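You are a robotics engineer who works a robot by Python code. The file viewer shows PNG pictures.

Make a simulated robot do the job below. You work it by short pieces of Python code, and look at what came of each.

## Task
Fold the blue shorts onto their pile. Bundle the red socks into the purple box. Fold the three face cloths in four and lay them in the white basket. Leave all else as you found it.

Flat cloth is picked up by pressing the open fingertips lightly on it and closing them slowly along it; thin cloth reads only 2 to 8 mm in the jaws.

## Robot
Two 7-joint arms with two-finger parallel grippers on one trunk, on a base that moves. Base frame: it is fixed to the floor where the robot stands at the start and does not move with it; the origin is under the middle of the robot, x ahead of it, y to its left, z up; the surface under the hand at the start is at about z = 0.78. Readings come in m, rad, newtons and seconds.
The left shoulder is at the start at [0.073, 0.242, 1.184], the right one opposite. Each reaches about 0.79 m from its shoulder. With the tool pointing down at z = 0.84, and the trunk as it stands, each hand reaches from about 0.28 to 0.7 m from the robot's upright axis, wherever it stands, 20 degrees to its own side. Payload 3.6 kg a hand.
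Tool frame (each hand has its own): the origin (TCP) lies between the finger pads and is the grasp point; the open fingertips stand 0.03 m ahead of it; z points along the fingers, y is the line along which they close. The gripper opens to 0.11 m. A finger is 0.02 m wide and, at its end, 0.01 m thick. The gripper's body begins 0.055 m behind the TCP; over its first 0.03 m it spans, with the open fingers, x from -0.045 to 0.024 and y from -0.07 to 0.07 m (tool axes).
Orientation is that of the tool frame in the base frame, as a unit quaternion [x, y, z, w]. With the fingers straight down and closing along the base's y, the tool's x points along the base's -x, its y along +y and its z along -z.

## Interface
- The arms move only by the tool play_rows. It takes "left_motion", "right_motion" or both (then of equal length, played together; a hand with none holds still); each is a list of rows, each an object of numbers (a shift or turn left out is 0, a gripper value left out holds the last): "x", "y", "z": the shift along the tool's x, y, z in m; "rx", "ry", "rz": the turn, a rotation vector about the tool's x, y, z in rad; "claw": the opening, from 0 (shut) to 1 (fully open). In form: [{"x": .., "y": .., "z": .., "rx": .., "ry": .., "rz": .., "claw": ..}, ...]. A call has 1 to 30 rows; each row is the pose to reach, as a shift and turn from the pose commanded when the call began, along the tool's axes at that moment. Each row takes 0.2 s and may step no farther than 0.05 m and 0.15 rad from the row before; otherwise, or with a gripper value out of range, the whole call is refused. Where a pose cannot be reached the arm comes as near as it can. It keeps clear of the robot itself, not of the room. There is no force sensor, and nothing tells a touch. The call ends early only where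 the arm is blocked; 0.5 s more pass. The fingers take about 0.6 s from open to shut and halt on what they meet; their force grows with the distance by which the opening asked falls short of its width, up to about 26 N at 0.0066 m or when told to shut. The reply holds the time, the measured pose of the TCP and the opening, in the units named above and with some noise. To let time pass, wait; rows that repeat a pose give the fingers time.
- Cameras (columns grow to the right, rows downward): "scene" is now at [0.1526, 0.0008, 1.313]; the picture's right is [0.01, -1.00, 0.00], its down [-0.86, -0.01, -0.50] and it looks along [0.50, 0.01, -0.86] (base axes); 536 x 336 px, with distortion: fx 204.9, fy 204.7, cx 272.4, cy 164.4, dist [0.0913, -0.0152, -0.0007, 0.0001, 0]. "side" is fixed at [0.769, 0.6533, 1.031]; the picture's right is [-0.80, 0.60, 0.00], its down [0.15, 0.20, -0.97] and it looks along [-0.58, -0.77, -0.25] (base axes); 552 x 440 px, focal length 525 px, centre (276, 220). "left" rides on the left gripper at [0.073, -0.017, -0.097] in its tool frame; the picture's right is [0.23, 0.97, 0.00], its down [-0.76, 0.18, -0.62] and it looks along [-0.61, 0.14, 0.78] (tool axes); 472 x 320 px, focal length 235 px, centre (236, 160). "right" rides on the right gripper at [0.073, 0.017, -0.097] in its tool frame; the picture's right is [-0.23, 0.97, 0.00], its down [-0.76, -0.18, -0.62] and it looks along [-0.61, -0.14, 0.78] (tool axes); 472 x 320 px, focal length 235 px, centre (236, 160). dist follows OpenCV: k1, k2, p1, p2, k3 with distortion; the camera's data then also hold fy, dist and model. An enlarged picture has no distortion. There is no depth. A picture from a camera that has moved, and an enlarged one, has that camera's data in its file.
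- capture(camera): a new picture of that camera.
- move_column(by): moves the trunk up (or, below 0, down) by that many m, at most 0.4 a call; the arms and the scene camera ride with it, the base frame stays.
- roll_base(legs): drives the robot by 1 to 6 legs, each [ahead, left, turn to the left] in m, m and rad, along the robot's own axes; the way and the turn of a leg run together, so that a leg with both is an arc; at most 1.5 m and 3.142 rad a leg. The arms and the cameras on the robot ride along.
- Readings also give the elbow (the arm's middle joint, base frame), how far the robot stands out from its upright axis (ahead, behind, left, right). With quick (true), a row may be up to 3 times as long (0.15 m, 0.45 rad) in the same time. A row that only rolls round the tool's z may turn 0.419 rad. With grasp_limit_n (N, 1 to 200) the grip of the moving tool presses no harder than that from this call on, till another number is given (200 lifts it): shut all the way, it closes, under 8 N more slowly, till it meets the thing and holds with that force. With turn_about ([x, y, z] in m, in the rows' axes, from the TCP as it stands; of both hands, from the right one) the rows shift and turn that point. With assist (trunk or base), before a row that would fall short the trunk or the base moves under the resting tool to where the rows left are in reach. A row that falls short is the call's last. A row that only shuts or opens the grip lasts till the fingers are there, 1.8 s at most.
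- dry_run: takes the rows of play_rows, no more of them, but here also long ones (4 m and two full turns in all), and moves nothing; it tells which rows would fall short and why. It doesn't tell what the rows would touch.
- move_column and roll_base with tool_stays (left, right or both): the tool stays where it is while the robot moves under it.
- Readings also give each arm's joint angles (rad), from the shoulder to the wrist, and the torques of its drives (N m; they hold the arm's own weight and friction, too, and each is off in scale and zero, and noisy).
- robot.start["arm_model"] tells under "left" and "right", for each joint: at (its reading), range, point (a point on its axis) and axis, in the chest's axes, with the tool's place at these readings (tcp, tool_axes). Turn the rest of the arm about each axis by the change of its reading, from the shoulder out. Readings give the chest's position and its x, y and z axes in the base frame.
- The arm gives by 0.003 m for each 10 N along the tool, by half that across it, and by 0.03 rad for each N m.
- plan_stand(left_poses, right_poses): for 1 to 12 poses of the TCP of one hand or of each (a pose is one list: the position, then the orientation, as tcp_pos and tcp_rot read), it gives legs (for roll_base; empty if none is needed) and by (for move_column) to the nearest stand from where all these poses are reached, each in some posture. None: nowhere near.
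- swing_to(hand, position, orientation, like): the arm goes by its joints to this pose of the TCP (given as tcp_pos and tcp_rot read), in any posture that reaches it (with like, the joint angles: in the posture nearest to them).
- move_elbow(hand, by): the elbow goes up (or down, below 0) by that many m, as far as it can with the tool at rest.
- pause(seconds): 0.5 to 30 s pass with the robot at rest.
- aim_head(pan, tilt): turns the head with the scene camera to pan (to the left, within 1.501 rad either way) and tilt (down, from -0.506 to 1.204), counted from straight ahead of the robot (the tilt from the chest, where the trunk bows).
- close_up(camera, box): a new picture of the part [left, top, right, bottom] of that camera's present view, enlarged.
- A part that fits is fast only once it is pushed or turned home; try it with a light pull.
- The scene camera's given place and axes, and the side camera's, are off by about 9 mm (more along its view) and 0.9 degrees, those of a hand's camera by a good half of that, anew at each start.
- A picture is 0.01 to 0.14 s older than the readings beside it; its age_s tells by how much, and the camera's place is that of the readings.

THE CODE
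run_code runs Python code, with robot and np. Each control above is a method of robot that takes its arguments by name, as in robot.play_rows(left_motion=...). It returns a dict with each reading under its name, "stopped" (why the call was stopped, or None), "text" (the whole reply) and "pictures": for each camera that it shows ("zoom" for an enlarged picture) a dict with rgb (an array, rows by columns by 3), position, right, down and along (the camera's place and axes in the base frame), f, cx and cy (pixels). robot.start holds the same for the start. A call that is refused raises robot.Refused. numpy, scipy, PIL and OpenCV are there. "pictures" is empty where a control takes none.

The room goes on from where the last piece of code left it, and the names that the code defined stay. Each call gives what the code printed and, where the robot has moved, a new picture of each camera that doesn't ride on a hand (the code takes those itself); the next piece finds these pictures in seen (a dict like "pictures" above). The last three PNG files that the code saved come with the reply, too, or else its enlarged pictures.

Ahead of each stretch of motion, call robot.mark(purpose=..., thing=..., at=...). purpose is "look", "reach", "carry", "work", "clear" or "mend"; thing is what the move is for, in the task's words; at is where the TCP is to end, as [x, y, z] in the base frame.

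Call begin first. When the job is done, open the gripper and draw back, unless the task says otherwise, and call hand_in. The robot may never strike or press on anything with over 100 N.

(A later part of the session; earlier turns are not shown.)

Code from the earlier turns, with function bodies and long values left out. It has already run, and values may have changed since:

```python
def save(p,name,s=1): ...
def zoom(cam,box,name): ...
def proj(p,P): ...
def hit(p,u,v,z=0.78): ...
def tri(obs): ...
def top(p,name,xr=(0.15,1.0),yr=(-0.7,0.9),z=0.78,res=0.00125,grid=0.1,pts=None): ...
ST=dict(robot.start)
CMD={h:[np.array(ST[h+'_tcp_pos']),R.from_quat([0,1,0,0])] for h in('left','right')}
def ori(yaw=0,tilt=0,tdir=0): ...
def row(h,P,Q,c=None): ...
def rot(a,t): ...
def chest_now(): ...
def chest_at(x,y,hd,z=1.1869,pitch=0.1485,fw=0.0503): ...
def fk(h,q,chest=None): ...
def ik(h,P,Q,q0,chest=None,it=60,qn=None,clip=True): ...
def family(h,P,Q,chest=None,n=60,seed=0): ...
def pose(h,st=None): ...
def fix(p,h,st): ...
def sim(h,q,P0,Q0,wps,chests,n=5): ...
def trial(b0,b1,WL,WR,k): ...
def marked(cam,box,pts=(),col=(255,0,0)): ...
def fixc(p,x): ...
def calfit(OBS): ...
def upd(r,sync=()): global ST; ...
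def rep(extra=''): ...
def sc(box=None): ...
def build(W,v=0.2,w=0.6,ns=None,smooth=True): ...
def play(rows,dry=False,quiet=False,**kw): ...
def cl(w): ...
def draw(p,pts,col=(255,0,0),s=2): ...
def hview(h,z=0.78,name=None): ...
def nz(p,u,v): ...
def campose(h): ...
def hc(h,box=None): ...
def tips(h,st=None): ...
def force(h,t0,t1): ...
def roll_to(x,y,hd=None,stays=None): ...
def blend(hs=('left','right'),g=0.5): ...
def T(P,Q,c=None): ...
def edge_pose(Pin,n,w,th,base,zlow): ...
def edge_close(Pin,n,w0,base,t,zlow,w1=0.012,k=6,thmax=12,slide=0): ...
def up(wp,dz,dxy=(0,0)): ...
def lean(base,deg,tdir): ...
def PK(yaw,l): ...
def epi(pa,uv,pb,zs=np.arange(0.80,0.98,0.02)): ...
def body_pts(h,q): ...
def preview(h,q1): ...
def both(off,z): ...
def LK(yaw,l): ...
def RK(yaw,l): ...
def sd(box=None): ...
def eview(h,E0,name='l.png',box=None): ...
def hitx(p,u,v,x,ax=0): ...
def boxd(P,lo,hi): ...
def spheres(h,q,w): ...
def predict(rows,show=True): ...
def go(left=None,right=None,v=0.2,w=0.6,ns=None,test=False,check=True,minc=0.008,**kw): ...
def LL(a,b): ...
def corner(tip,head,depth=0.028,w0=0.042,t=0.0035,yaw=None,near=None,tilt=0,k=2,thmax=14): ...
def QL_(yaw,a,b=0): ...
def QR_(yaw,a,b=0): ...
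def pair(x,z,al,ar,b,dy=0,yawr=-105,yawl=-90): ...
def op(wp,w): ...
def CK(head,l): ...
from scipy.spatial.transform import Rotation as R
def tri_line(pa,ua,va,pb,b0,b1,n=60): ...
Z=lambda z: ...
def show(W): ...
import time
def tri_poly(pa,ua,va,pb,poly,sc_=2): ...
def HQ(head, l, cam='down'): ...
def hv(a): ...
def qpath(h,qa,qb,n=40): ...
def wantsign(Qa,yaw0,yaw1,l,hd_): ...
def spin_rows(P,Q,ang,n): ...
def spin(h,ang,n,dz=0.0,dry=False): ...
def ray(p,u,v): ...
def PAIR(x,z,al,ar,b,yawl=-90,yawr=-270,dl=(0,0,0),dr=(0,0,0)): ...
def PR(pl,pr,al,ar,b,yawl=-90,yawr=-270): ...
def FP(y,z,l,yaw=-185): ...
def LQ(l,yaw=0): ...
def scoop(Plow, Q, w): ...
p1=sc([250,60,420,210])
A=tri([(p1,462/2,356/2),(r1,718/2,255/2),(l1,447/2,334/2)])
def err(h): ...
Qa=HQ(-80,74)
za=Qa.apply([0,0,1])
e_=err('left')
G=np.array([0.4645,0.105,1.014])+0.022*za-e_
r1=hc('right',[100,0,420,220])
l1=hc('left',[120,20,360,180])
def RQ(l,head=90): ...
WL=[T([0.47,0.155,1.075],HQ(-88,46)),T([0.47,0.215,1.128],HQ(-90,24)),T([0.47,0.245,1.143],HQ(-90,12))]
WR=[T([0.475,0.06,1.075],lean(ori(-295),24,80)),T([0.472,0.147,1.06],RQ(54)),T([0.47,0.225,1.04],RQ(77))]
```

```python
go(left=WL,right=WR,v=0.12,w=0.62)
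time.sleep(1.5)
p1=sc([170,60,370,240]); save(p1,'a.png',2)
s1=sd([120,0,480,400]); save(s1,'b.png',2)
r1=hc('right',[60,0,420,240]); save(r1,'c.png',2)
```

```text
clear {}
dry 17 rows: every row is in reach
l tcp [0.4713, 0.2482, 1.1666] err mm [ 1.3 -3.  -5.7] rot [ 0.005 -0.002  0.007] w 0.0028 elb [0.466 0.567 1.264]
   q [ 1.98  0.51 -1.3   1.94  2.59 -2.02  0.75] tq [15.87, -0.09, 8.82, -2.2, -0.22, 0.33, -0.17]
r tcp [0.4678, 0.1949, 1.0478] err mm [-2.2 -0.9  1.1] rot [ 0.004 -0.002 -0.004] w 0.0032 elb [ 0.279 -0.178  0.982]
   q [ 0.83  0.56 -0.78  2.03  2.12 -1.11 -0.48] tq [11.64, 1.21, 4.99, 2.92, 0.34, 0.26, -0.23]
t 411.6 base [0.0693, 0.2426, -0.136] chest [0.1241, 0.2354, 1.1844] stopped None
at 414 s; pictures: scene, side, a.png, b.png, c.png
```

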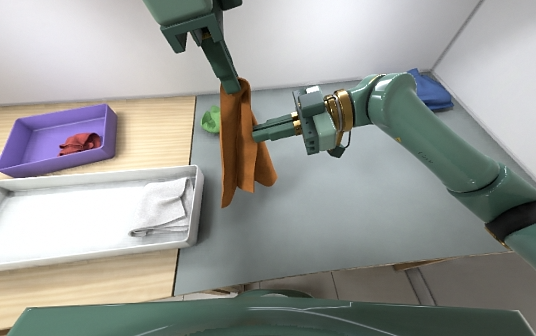

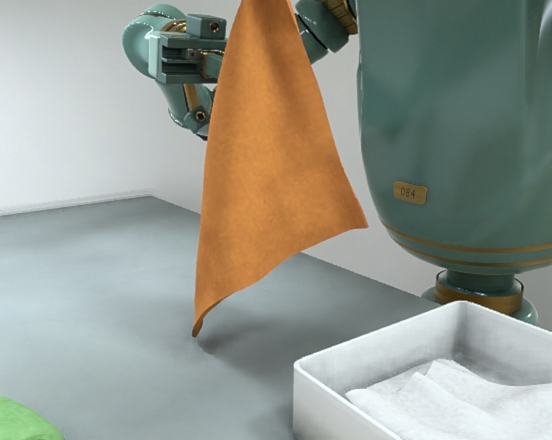

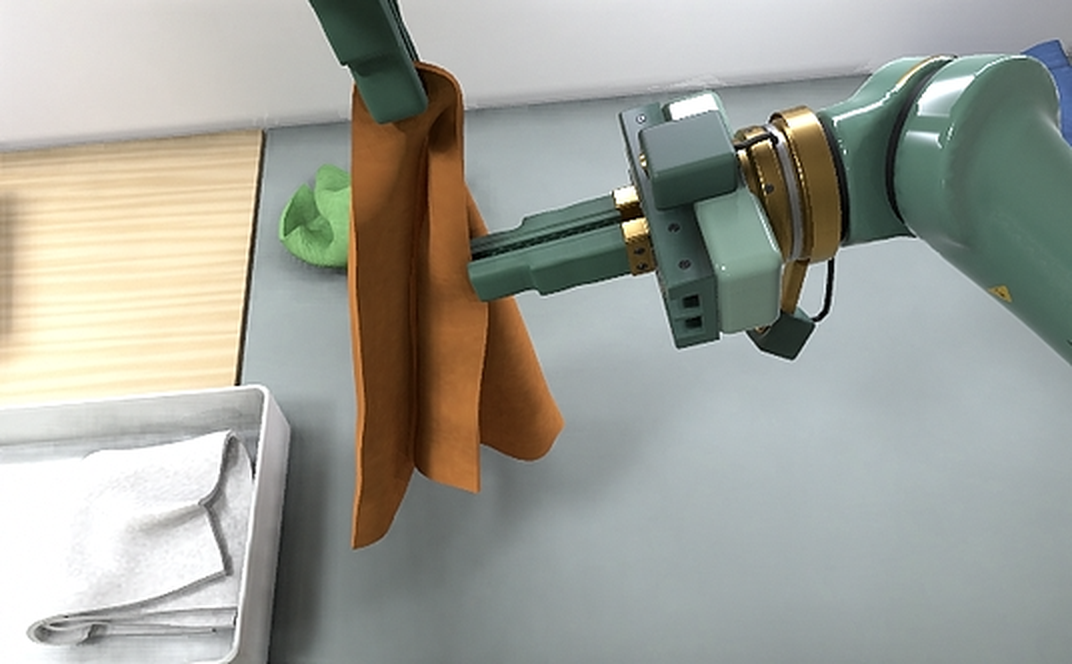

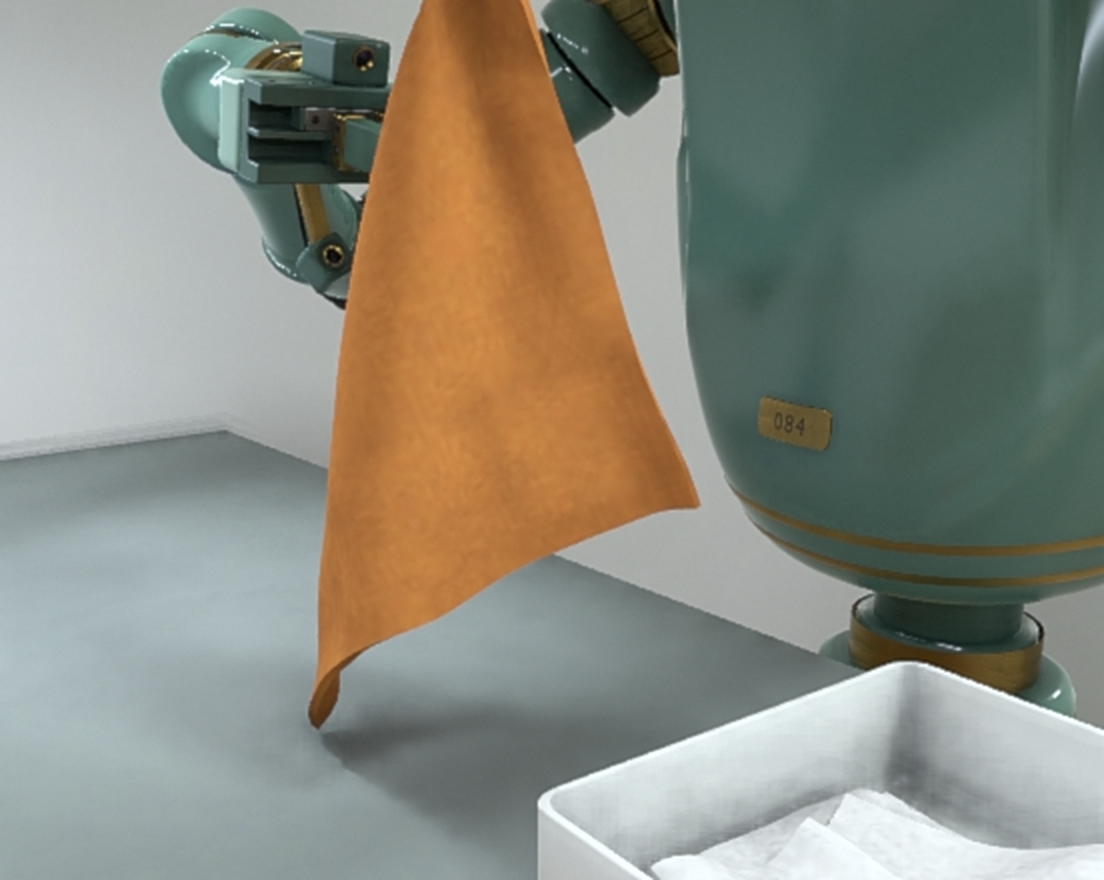

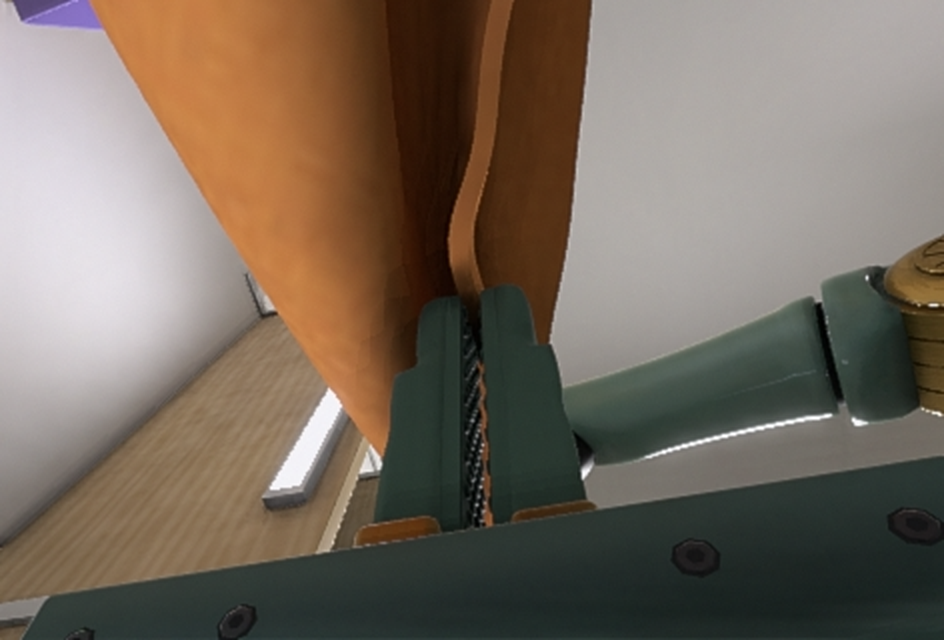

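```python
Er=[(470,300),(462,250),(464,210),(478,160),(490,90),(503,0)]
for uv in [(487,310),(485,340),(481,370),(478,400),(478,430)]:
    print(uv,tri_poly(p1,*uv,r1,Er))
Apos=np.array(ST['left_tcp_pos'])+0.008*R.from_quat(ST['left_tcp_rot']).apply([0,0,1]); print(Apos)
for z in (0.87,0.88,0.89,0.90,0.91):
    B=hit(p1,478/2,492/2,z); D=hit(p1,353/2,548/2,z); print(z,B,round(np.linalg.norm(B-Apos),3),D,round(np.linalg.norm(D-Apos),3))
print('D',tri([(p1,353/2,548/2),(s1,699/2,506/2)]))
print('fold',hit(p1,415/2,468/2,0.88))
```

```text
(487, 310) (array([0.467, 0.219, 1.012]), 1.7330231176957987e-05, (np.float64(463.75), np.float64(215.0)))
(485, 340) (array([0.46 , 0.222, 0.997]), 5.737070221807485e-05, (np.float64(482.5), np.float64(133.75)))
(481, 370) (array([0.453, 0.226, 0.98 ]), 0.00011819854358791009, (np.float64(498.125), np.float64(33.75)))
(478, 400) (array([0.446, 0.23 , 0.971]), 0.005171431844031399, (np.float64(503.0), np.float64(0.0)))
(478, 430) (array([0.439, 0.233, 0.967]), 0.013027299414027426, (np.float64(503.0), np.float64(0.0)))
[0.471 0.247 1.159]
0.87 [0.434 0.238 0.87 ] 0.291 [0.407 0.317 0.87 ] 0.304
0.88 [0.43  0.238 0.88 ] 0.282 [0.403 0.315 0.88 ] 0.295
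0.89 [0.425 0.237 0.89 ] 0.273 [0.399 0.313 0.89 ] 0.286
0.9 [0.42  0.237 0.9  ] 0.264 [0.395 0.311 0.9  ] 0.277
0.91 [0.416 0.236 0.91 ] 0.255 [0.391 0.308 0.91 ] 0.269
D (array([0.398, 0.311, 0.895]), [0.0007917425356879648, 0.0007917425356879179])
fold [0.452 0.276 0.88 ]
at 414 s; pictures: none, as the robot has not moved
```

```python
robot.mark(purpose="reach",thing="orange face cloth",at=[0.428,0.232,0.905])
go(right=[T([0.462,0.238,1.041],RQ(77,82)),T([0.462,0.245,1.038],RQ(77,80),cl(0.014)),T([0.455,0.250,0.985],RQ(77,74)),T([0.445,0.256,0.935],RQ(77,68))],v=0.07)
time.sleep(1)
p1=sc([190,100,330,230]); save(p1,'a.png',2)
r1=hc('right',[120,20,360,180]); save(r1,'c.png',2)
```

```text
clear {}
dry 11 rows: every row is in reach
l tcp [0.4718, 0.2497, 1.1676] err mm [ 1.8 -1.5 -4.7] rot [-0.    -0.005  0.009] w 0.0028 elb [0.466 0.567 1.264]
   q [ 1.98  0.52 -1.3   1.94  2.59 -2.01  0.75] tq [15.18, 0.4, 8.04, -1.35, -0.22, 0.07, -0.24]
r tcp [0.4335, 0.2309, 0.9413] err mm [-0.5  2.  -0.4] rot [ 0.     0.001 -0.001] w 0.0143 elb [ 0.176 -0.153  0.911]
   q [ 0.39  0.51 -0.84  2.19  1.22 -0.73 -0.28] tq [7.65, 0.61, 3.42, 6.23, 0.19, 0.65, -0.11]
t 417.2 base [0.0693, 0.2426, -0.136] chest [0.1238, 0.2366, 1.1854] stopped None
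at 418 s; pictures: scene, side, a.png, c.png
```

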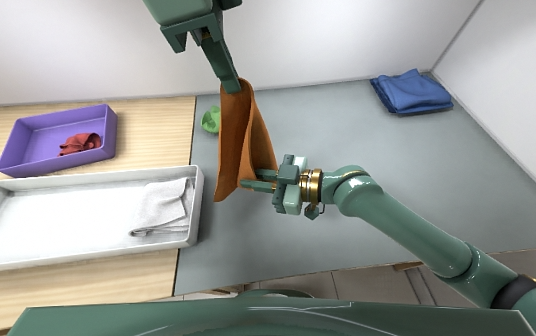

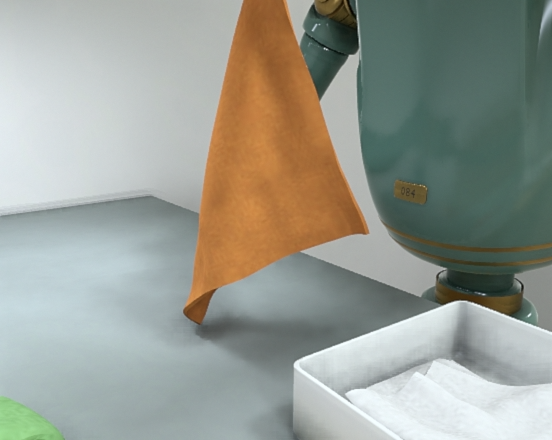

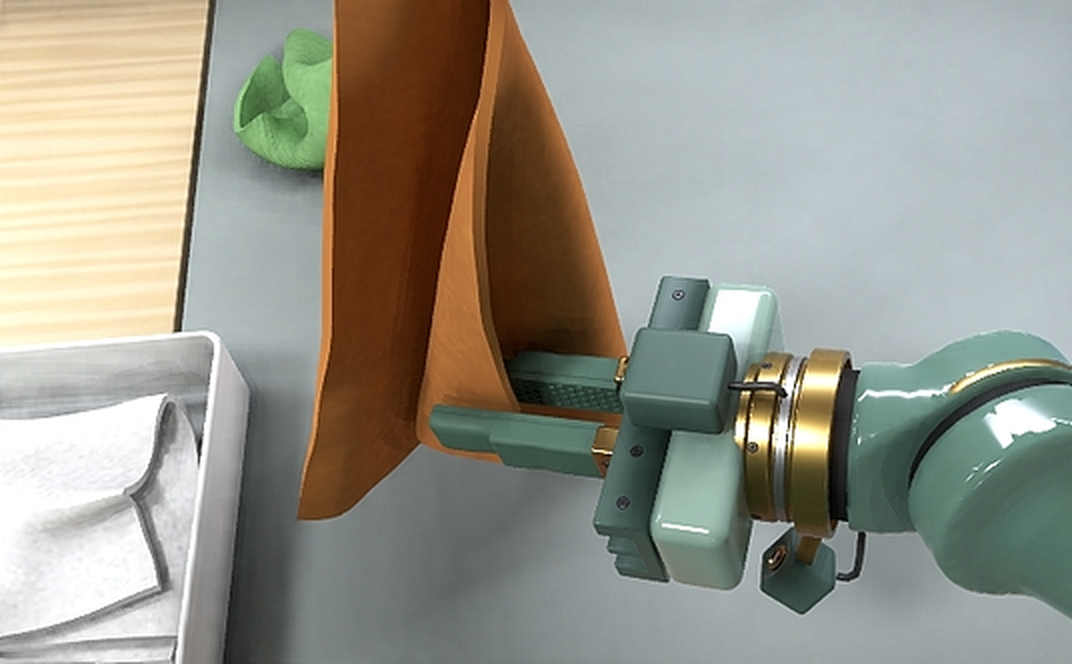

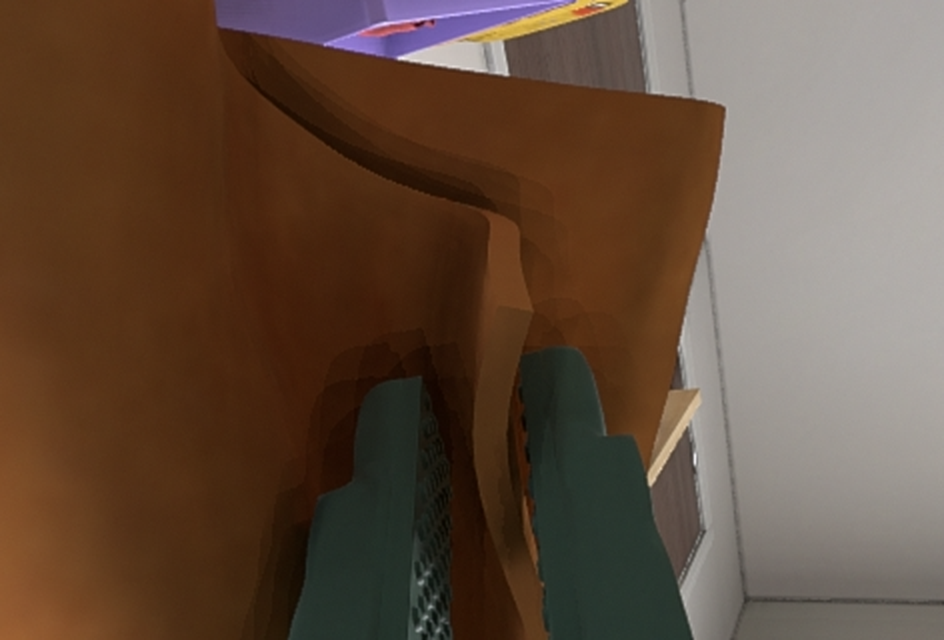

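```python
r2=hc('right',[225,60,285,130]); save(r2,'a.png',2)
Pr,Qr=np.array(ST['right_tcp_pos']),R.from_quat(ST['right_tcp_rot'])
def intool(h,P): return R.from_quat(ST[h+'_tcp_rot']).inv().apply(np.array(P)-np.array(ST[h+'_tcp_pos']))
for th in (0.003,0.00346):
    t=r1['f']*2*th/48; d=ray(r1,507/2,310/2); P=r1['position']+d*t/(d@r1['along']); print(th,P,intool('right',P),proj(p1,P)*2,np.linalg.norm(P-Apos))
print(tri([(r1,507/2,310/2),(p1,522/2,465/2)]))
```

```text
0.003 [0.401 0.177 0.901] [ 0.053  0.01  -0.052] [649.606 500.422] 0.2756541751201718
0.00346 [0.405 0.185 0.903] [ 0.049  0.009 -0.043] [629.357 493.175] 0.27113701752208963
(array([0.422, 0.228, 0.911]), [0.002037969710005813, 0.0020379697100057527])
at 418 s; pictures: a.png
```

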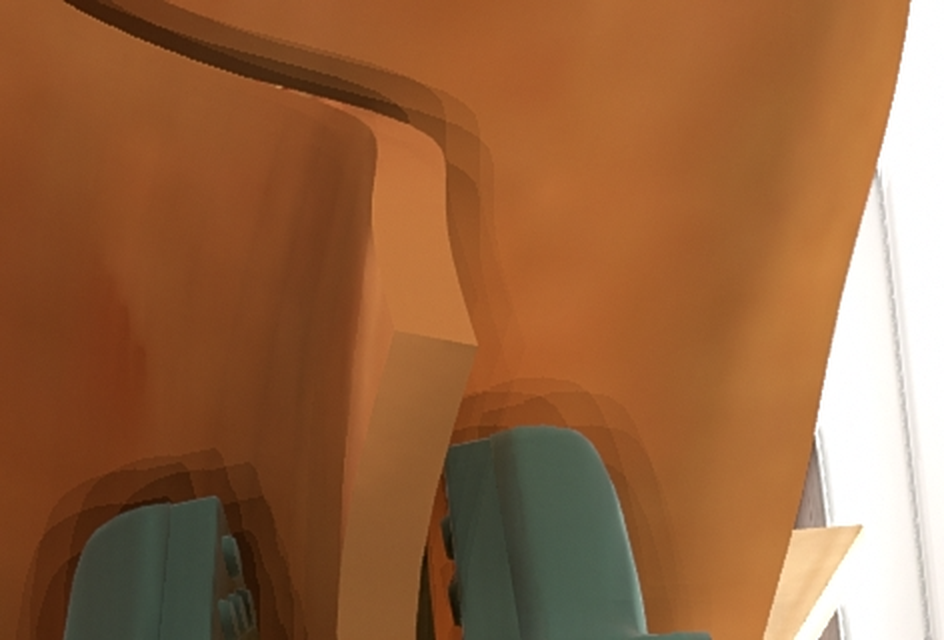

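```python
Pr,Qr=CMD['right']
go(right=[(Pr+Qr.apply([0.022,0.002,-0.02]),Qr,None)],v=0.06)
time.sleep(0.7)
r3=hc('right',[200,70,300,170]); save(r3,'a.png',2)
p1=sc([220,150,300,220]); save(p1,'b.png',2)
```

```text
clear {}
dry 3 rows: every row is in reach
l tcp [0.4717, 0.2494, 1.1676] err mm [ 1.7 -1.8 -4.7] rot [-0.    -0.005  0.009] w 0.0028 elb [0.466 0.567 1.264]
   q [ 1.98  0.52 -1.3   1.94  2.59 -2.01  0.75] tq [15.56, 0.03, 8.36, -1.64, -0.14, 0.03, -0.12]
r tcp [0.4218, 0.2082, 0.9237] err mm [-1.2  1.2 -1.1] rot [ 0.001  0.001 -0.002] w 0.0143 elb [ 0.157 -0.172  0.92 ]
   q [ 0.33  0.6  -0.83  2.19  1.31 -0.65 -0.43] tq [7.73, 1.59, 3.06, 5.94, 0.48, 0.6, -0.28]
t 418.5 base [0.0693, 0.2426, -0.136] chest [0.1237, 0.2364, 1.1852] stopped None
at 420 s; pictures: scene, side, a.png, b.png
```

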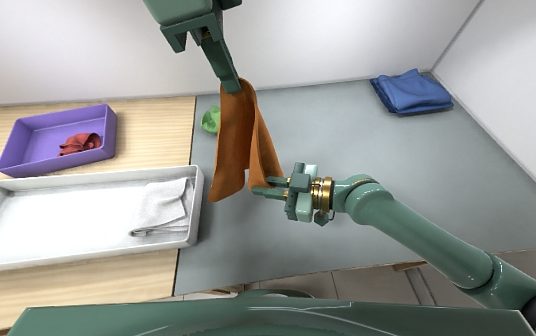

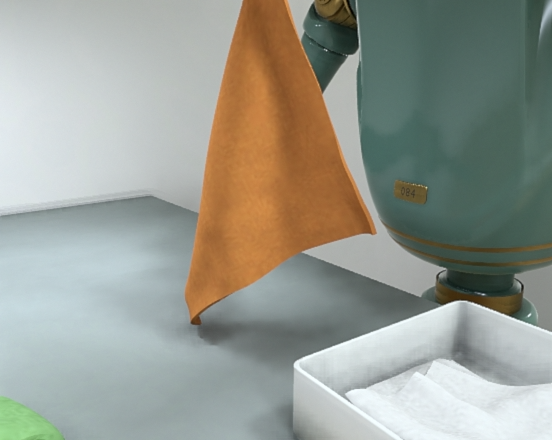

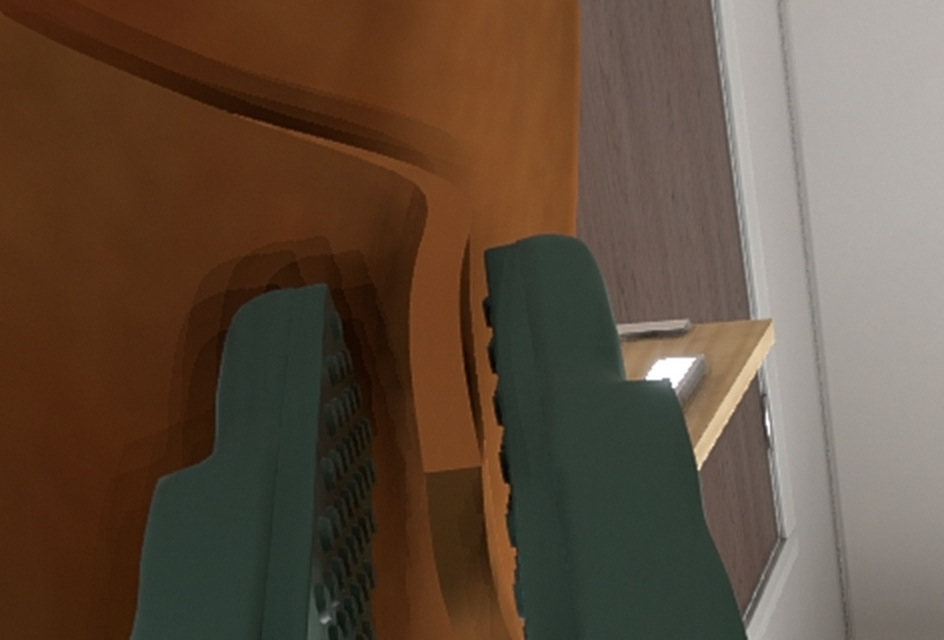

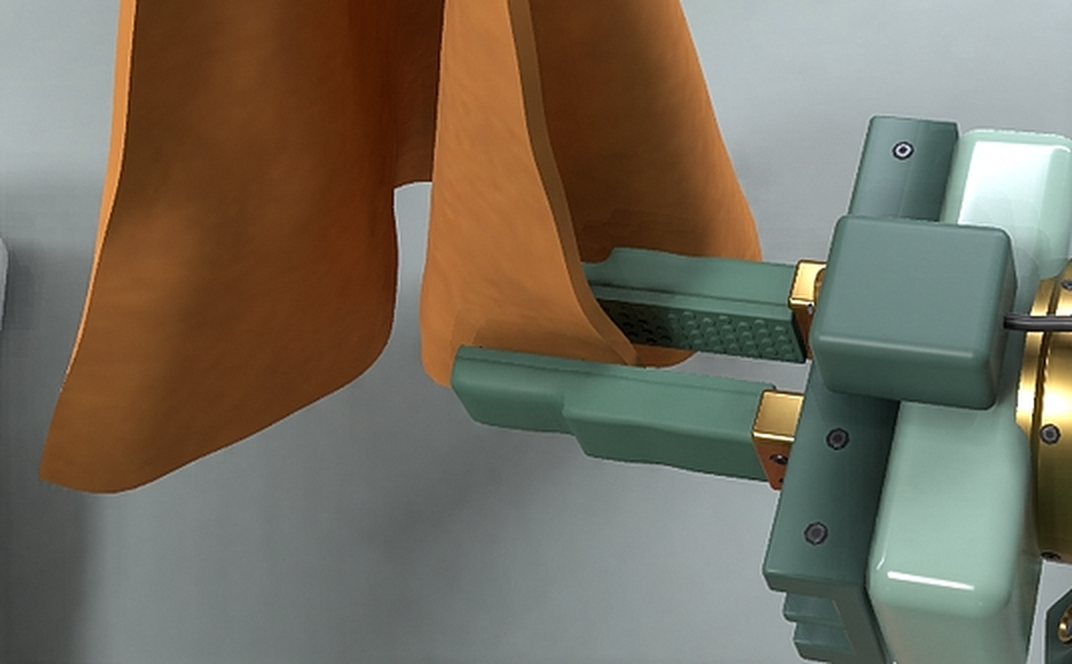

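```python
for dep in (0.085,0.095,0.105,0.115,0.125):
    d=ray(r3,453/2,470/2); P=r3['position']+d*dep/(d@r3['along']); print(dep,intool('right',P),np.round(proj(p1,P)*2),round(np.linalg.norm(P-Apos),3))
for uv in [(440,250),(440,350)]:
    d=ray(r3,uv[0]/2,uv[1]/2); print([np.round(intool('right',r3['position']+d*dep/(d@r3['along'])),3) for dep in (0.11,0.125,0.14)])
```

```text
0.085 [ 0.028  0.005 -0.035] [769. 443.] 0.274
0.095 [ 0.022  0.004 -0.027] [731. 424.] 0.267
0.105 [ 0.017  0.003 -0.019] [692. 405.] 0.261
0.115 [ 0.011  0.002 -0.011] [654. 386.] 0.255
0.125 [ 0.005  0.001 -0.002] [615. 366.] 0.249
[array([ 0.026,  0.005, -0.005]), array([0.02 , 0.004, 0.009]), array([0.013, 0.003, 0.023])]
[array([ 0.021,  0.003, -0.009]), array([0.013, 0.002, 0.004]), array([0.006, 0.001, 0.017])]
at 420 s; pictures: none, as the robot has not moved
```

```python
Pr,Qr=CMD['right']
go(right=[(Pr+Qr.apply([0.005,0.002,-0.021]),Qr,cl(0.017)),(None,None,0.0)],v=0.05)
r3=hc('right',[200,70,300,170]); save(r3,'a.png',2)
p1=sc([220,150,300,220]); save(p1,'b.png',2)
```

```text
clear {}
dry 4 rows: every row is in reach
l tcp [0.4718, 0.2496, 1.1676] err mm [ 1.8 -1.6 -4.7] rot [-0.    -0.005  0.009] w 0.0028 elb [0.466 0.567 1.264]
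   q [ 1.98  0.52 -1.3   1.94  2.59 -2.01  0.75] tq [15.24, -0.08, 7.93, -1.73, -0.15, 0.05, -0.19]
r tcp [0.4126, 0.1879, 0.9231] err mm [-0.5  0.2 -1.6] rot [ 0.001  0.002 -0.003] w 0.0035 elb [ 0.146 -0.193  0.934]
   q [ 0.31  0.68 -0.81  2.23  1.38 -0.61 -0.48] tq [7.78, 2.1, 3.66, 6.19, 0.38, 0.59, -0.18]
t 422.8 base [0.0693, 0.2426, -0.136] chest [0.1238, 0.2365, 1.1852] stopped None
at 423 s; pictures: scene, side, a.png, b.png
```

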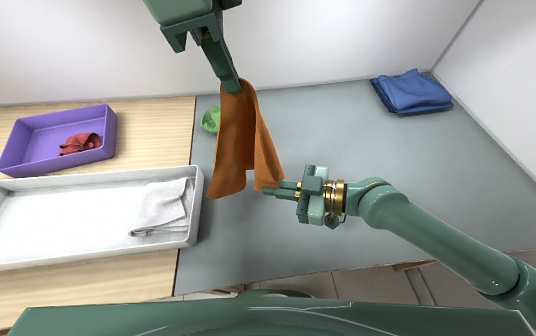

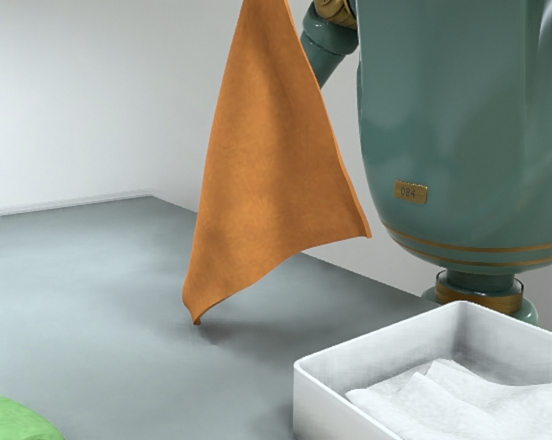

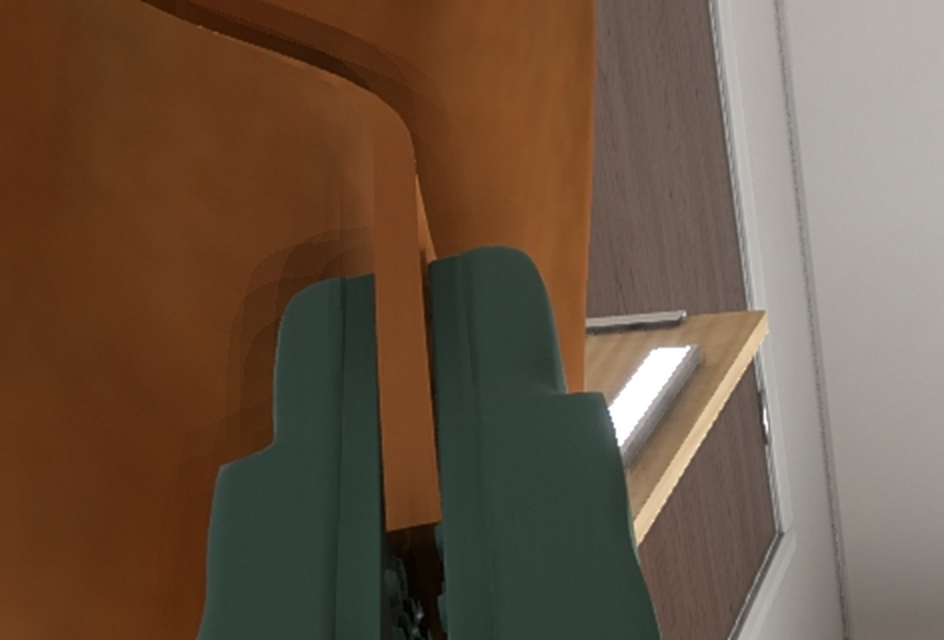

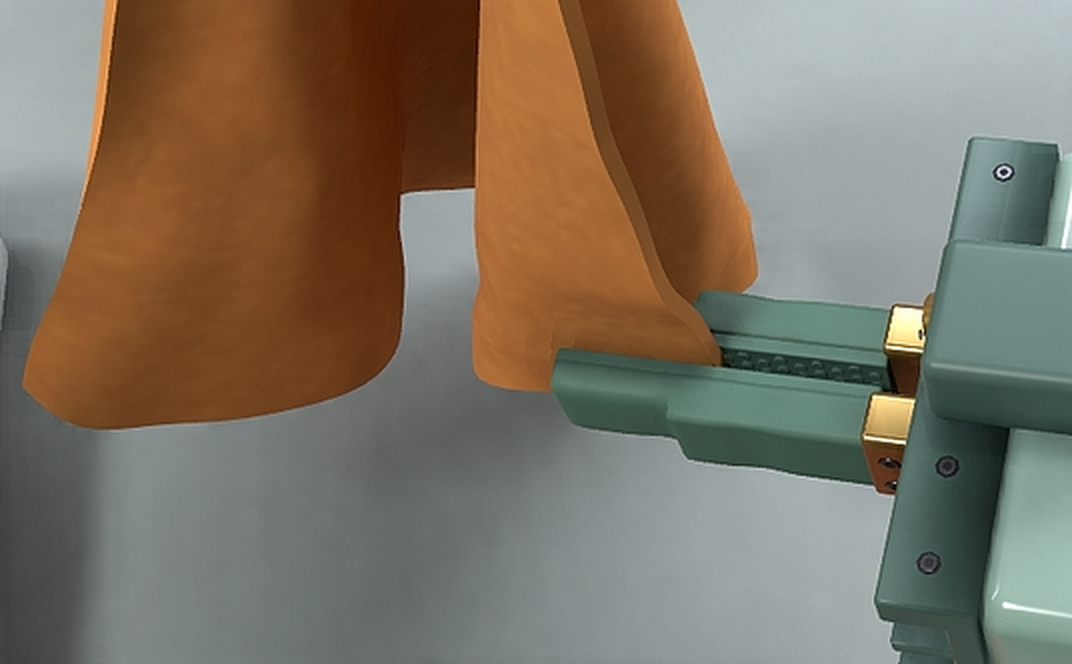

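```python
robot.mark(purpose="work",thing="orange face cloth",at=[0.45,0.015,1.09])
WL=[T([0.465,0.25,1.128],HQ(-90,18)),T([0.455,0.256,1.105],HQ(-90,28)),T([0.45,0.26,1.09],HQ(-90,36))]
WR=[T([0.44,0.12,0.96],RQ(55,80)),T([0.447,0.048,1.02],RQ(30,88)),T([0.45,0.02,1.063],RQ(10))]
go(left=WL,right=WR,v=0.15,w=0.62)
time.sleep(1.5)
p1=sc([150,60,450,260]); save(p1,'a.png',2)
s1=sd([60,0,460,320]); save(s1,'b.png',2)
```

```text
clear {}
dry 11 rows: every row is in reach
l tcp [0.4515, 0.2766, 1.1086] err mm [ 1.5 -1.  -5.7] rot [0.003 0.    0.006] w 0.0028 elb [0.431 0.65  1.143]
   q [ 1.48  0.82 -0.98  2.3   2.19 -1.62  0.52] tq [14.23, 0.75, 7.07, -0.44, -0.02, 0.31, -0.1]
r tcp [0.4491, 0.0156, 1.0927] err mm [-0.9  0.8  0.2] rot [-0.002 -0.002 -0.004] w 0.0034 elb [ 0.305 -0.254  1.192]
   q [ 1.72  0.86 -1.22  2.09  2.54 -2.12  0.3 ] tq [13.16, 0.46, 6.15, -0.37, 0.07, 0.11, -0.32]
t 426.5 base [0.0693, 0.2426, -0.136] chest [0.1241, 0.2362, 1.1849] stopped None
at 429 s; pictures: scene, side, a.png, b.png
```

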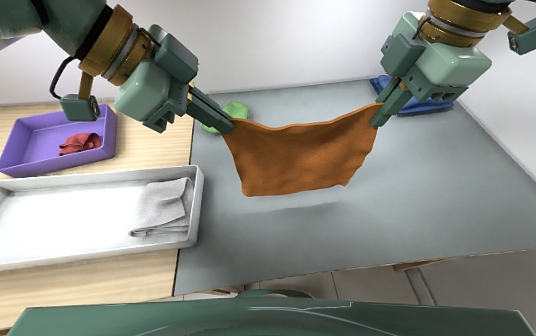

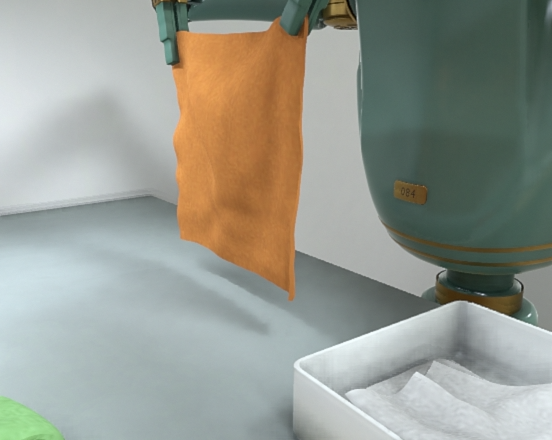

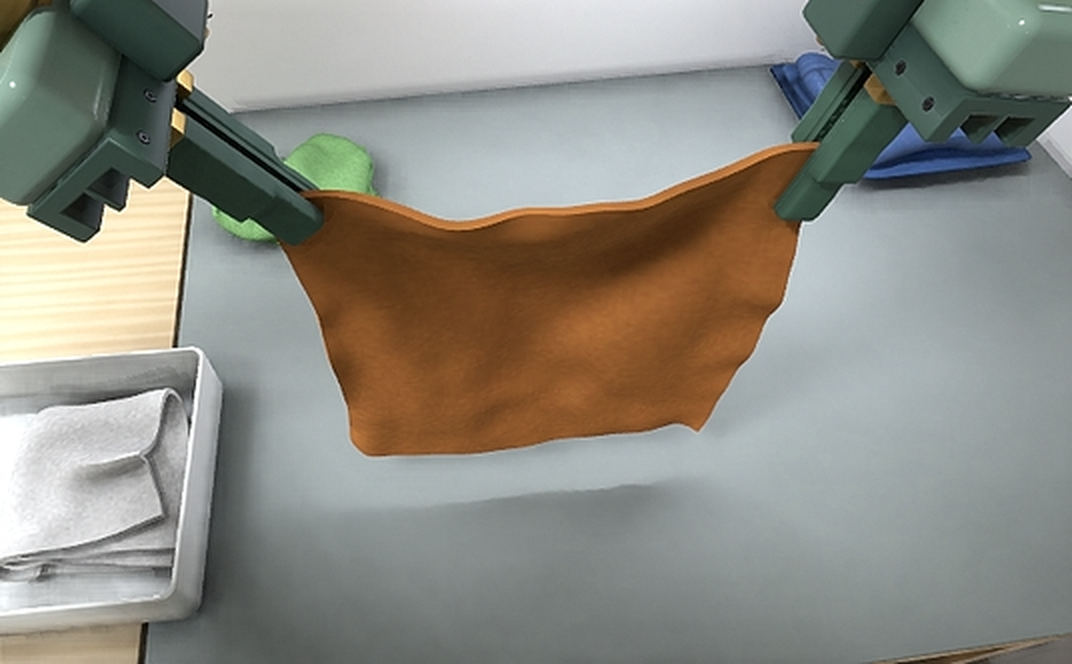

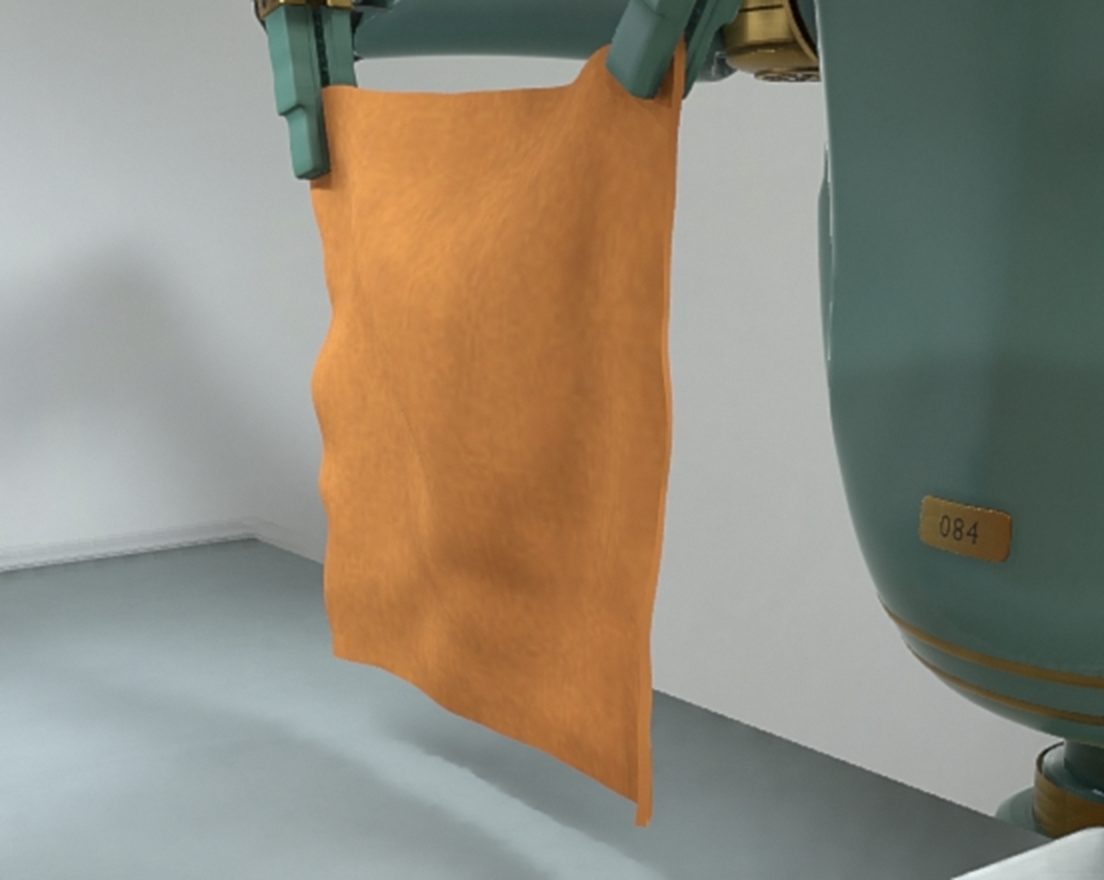

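```python
print(tri([(p1,365/2,455/2),(s1,645/2,825/2)]),tri([(p1,698/2,432/2),(s1,333/2,655/2)]))
def PO(x,z,b): return PR([x,0.263,z+0.024],[x,0.015,z],36,10,b)
S=[PO(0.405,1.045,0),PO(0.412,1.012,0),PO(0.455,0.978,0),PO(0.525,0.932,2),PO(0.58,0.895,3),PO(0.608,0.876,3)]
go(left=[s[0] for s in S],right=[s[1] for s in S],v=0.11)
p1=sc([220,110,400,250]); save(p1,'a.png',2)
s1=sd([60,100,400,360]); save(s1,'b.png',2)
top(p1,'c.png',xr=(0.34,0.60),yr=(-0.05,0.32),z=0.785,res=0.0004,grid=0.02)
```

```text
(array([0.451, 0.262, 0.819]), [0.0007302725501620638, 0.0007302725501621599]) (array([ 0.44 , -0.004,  0.819]), [0.003946736147397173, 0.003946736147397317])
clear {'shelf': (0.047, 'r', 'wrist', 12)}
dry 17 rows: every row is in reach
l tcp [0.609, 0.2768, 0.9194] err mm [ 2.3 -3.8 -4.8] rot [ 0.001 -0.002  0.006] w 0.0028 elb [0.418 0.608 1.037]
   q [ 1.08  0.65 -1.    1.67  1.81 -1.43 -0.24] tq [15.98, 2.37, 7.55, 3.35, -0.06, 0.49, -0.16]
r tcp [0.6054, 0.0105, 0.9048] err mm [-1.1  0.7 -0.7] rot [-0.003 -0.    -0.002] w 0.0034 elb [ 0.349 -0.175  1.07 ]
   q [ 1.27  0.53 -1.14  1.43  1.86 -1.88 -0.32] tq [17.06, 1.85, 6.21, 2.94, 0.0, 0.08, -0.27]
t 434.4 base [0.0693, 0.2426, -0.136] chest [0.1253, 0.2352, 1.1848] stopped None
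at 435 s; pictures: scene, side, a.png, b.png, c.png
```

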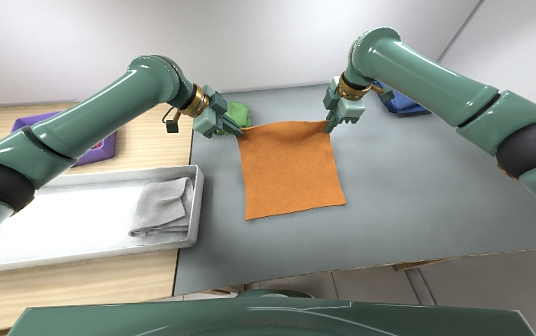

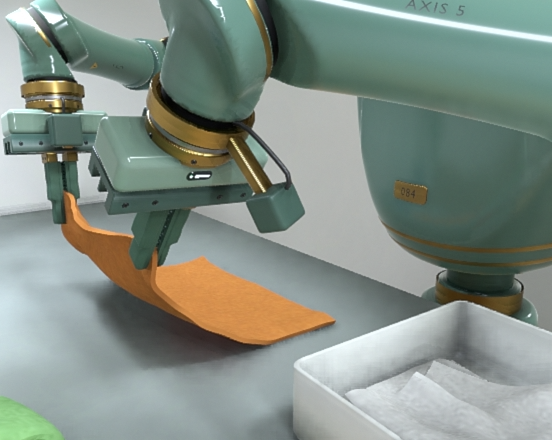

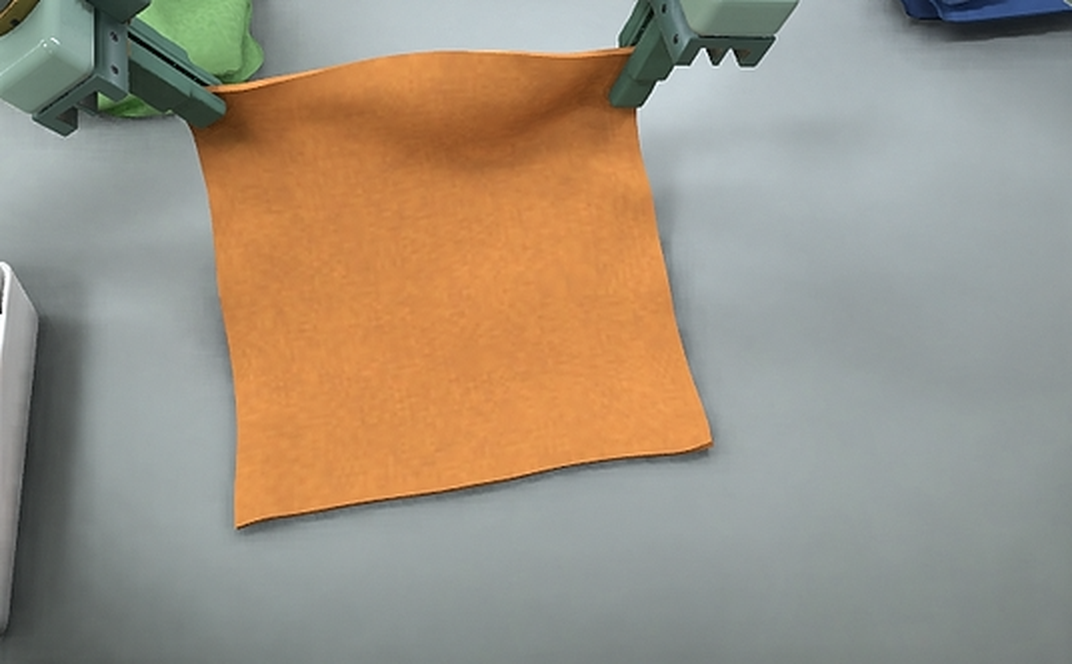

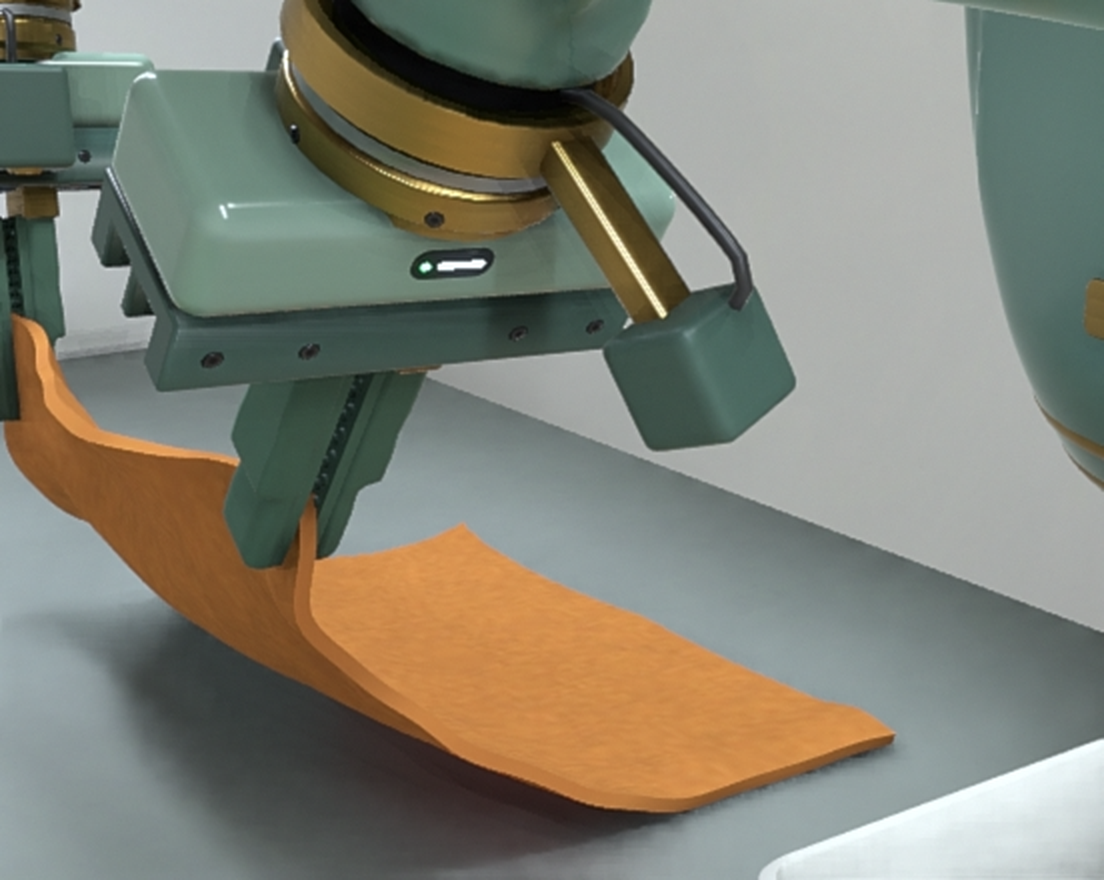

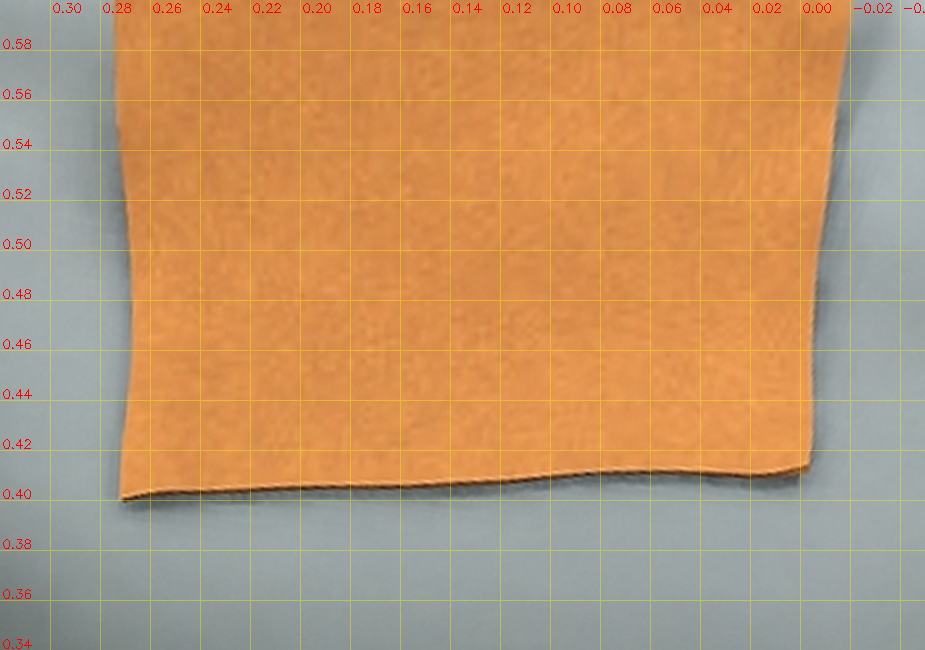

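```python
robot.mark(purpose="work",thing="orange face cloth",at=[0.41,0.26,0.825])
S=[PR([0.555,0.262,0.903],[0.575,0.013,0.885],30,9,10,-89,-269),
   PR([0.502,0.260,0.883],[0.527,0.011,0.866],24,8,17,-88,-268),
   PR([0.455,0.259,0.846],[0.484,0.009,0.834],19,6,22,-88,-268),
   PR([0.429,0.258,0.818],[0.460,0.009,0.811],16,5,26,-88,-268),
   PR([0.420,0.258,0.805],[0.453,0.009,0.799],15,5,28,-88,-268)]
go(left=[s[0] for s in S],right=[s[1] for s in S],v=0.10,minc=0.015)
p1=sc([220,130,380,250]); save(p1,'a.png',2)
s1=sd([100,180,400,400]); save(s1,'b.png',2)
top(p1,'c.png',xr=(0.36,0.58),yr=(-0.03,0.32),z=0.79,res=0.0004,grid=0.02)
```

```text
clear {'basketN': (0.029, 'l', 'cam', 12), 'basketR': (0.029, 'l', 'cam', 12)}
dry 13 rows: every row is in reach
l tcp [0.4071, 0.2622, 0.8252] err mm [ 0.7 -3.6 -5.4] rot [ 0.003 -0.005 -0.   ] w 0.0028 elb [0.352 0.601 0.954]
   q [ 0.74  0.58 -1.47  2.33  0.76 -1.9   0.7 ] tq [8.88, 0.58, 5.58, 5.05, -0.52, -0.39, -0.17]
r tcp [0.4377, 0.0064, 0.8251] err mm [-1.3  0.  -0.3] rot [ 0.005 -0.002  0.003] w 0.0034 elb [ 0.195 -0.255  1.014]
   q [ 0.7   0.94 -1.19  2.28  0.87 -1.5  -0.04] tq [8.8, 4.12, 4.52, 4.43, -0.48, -0.18, -0.19]
t 437.6 base [0.0693, 0.2426, -0.136] chest [0.1234, 0.2358, 1.1861] stopped None
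at 438 s; pictures: scene, side, a.png, b.png, c.png
```

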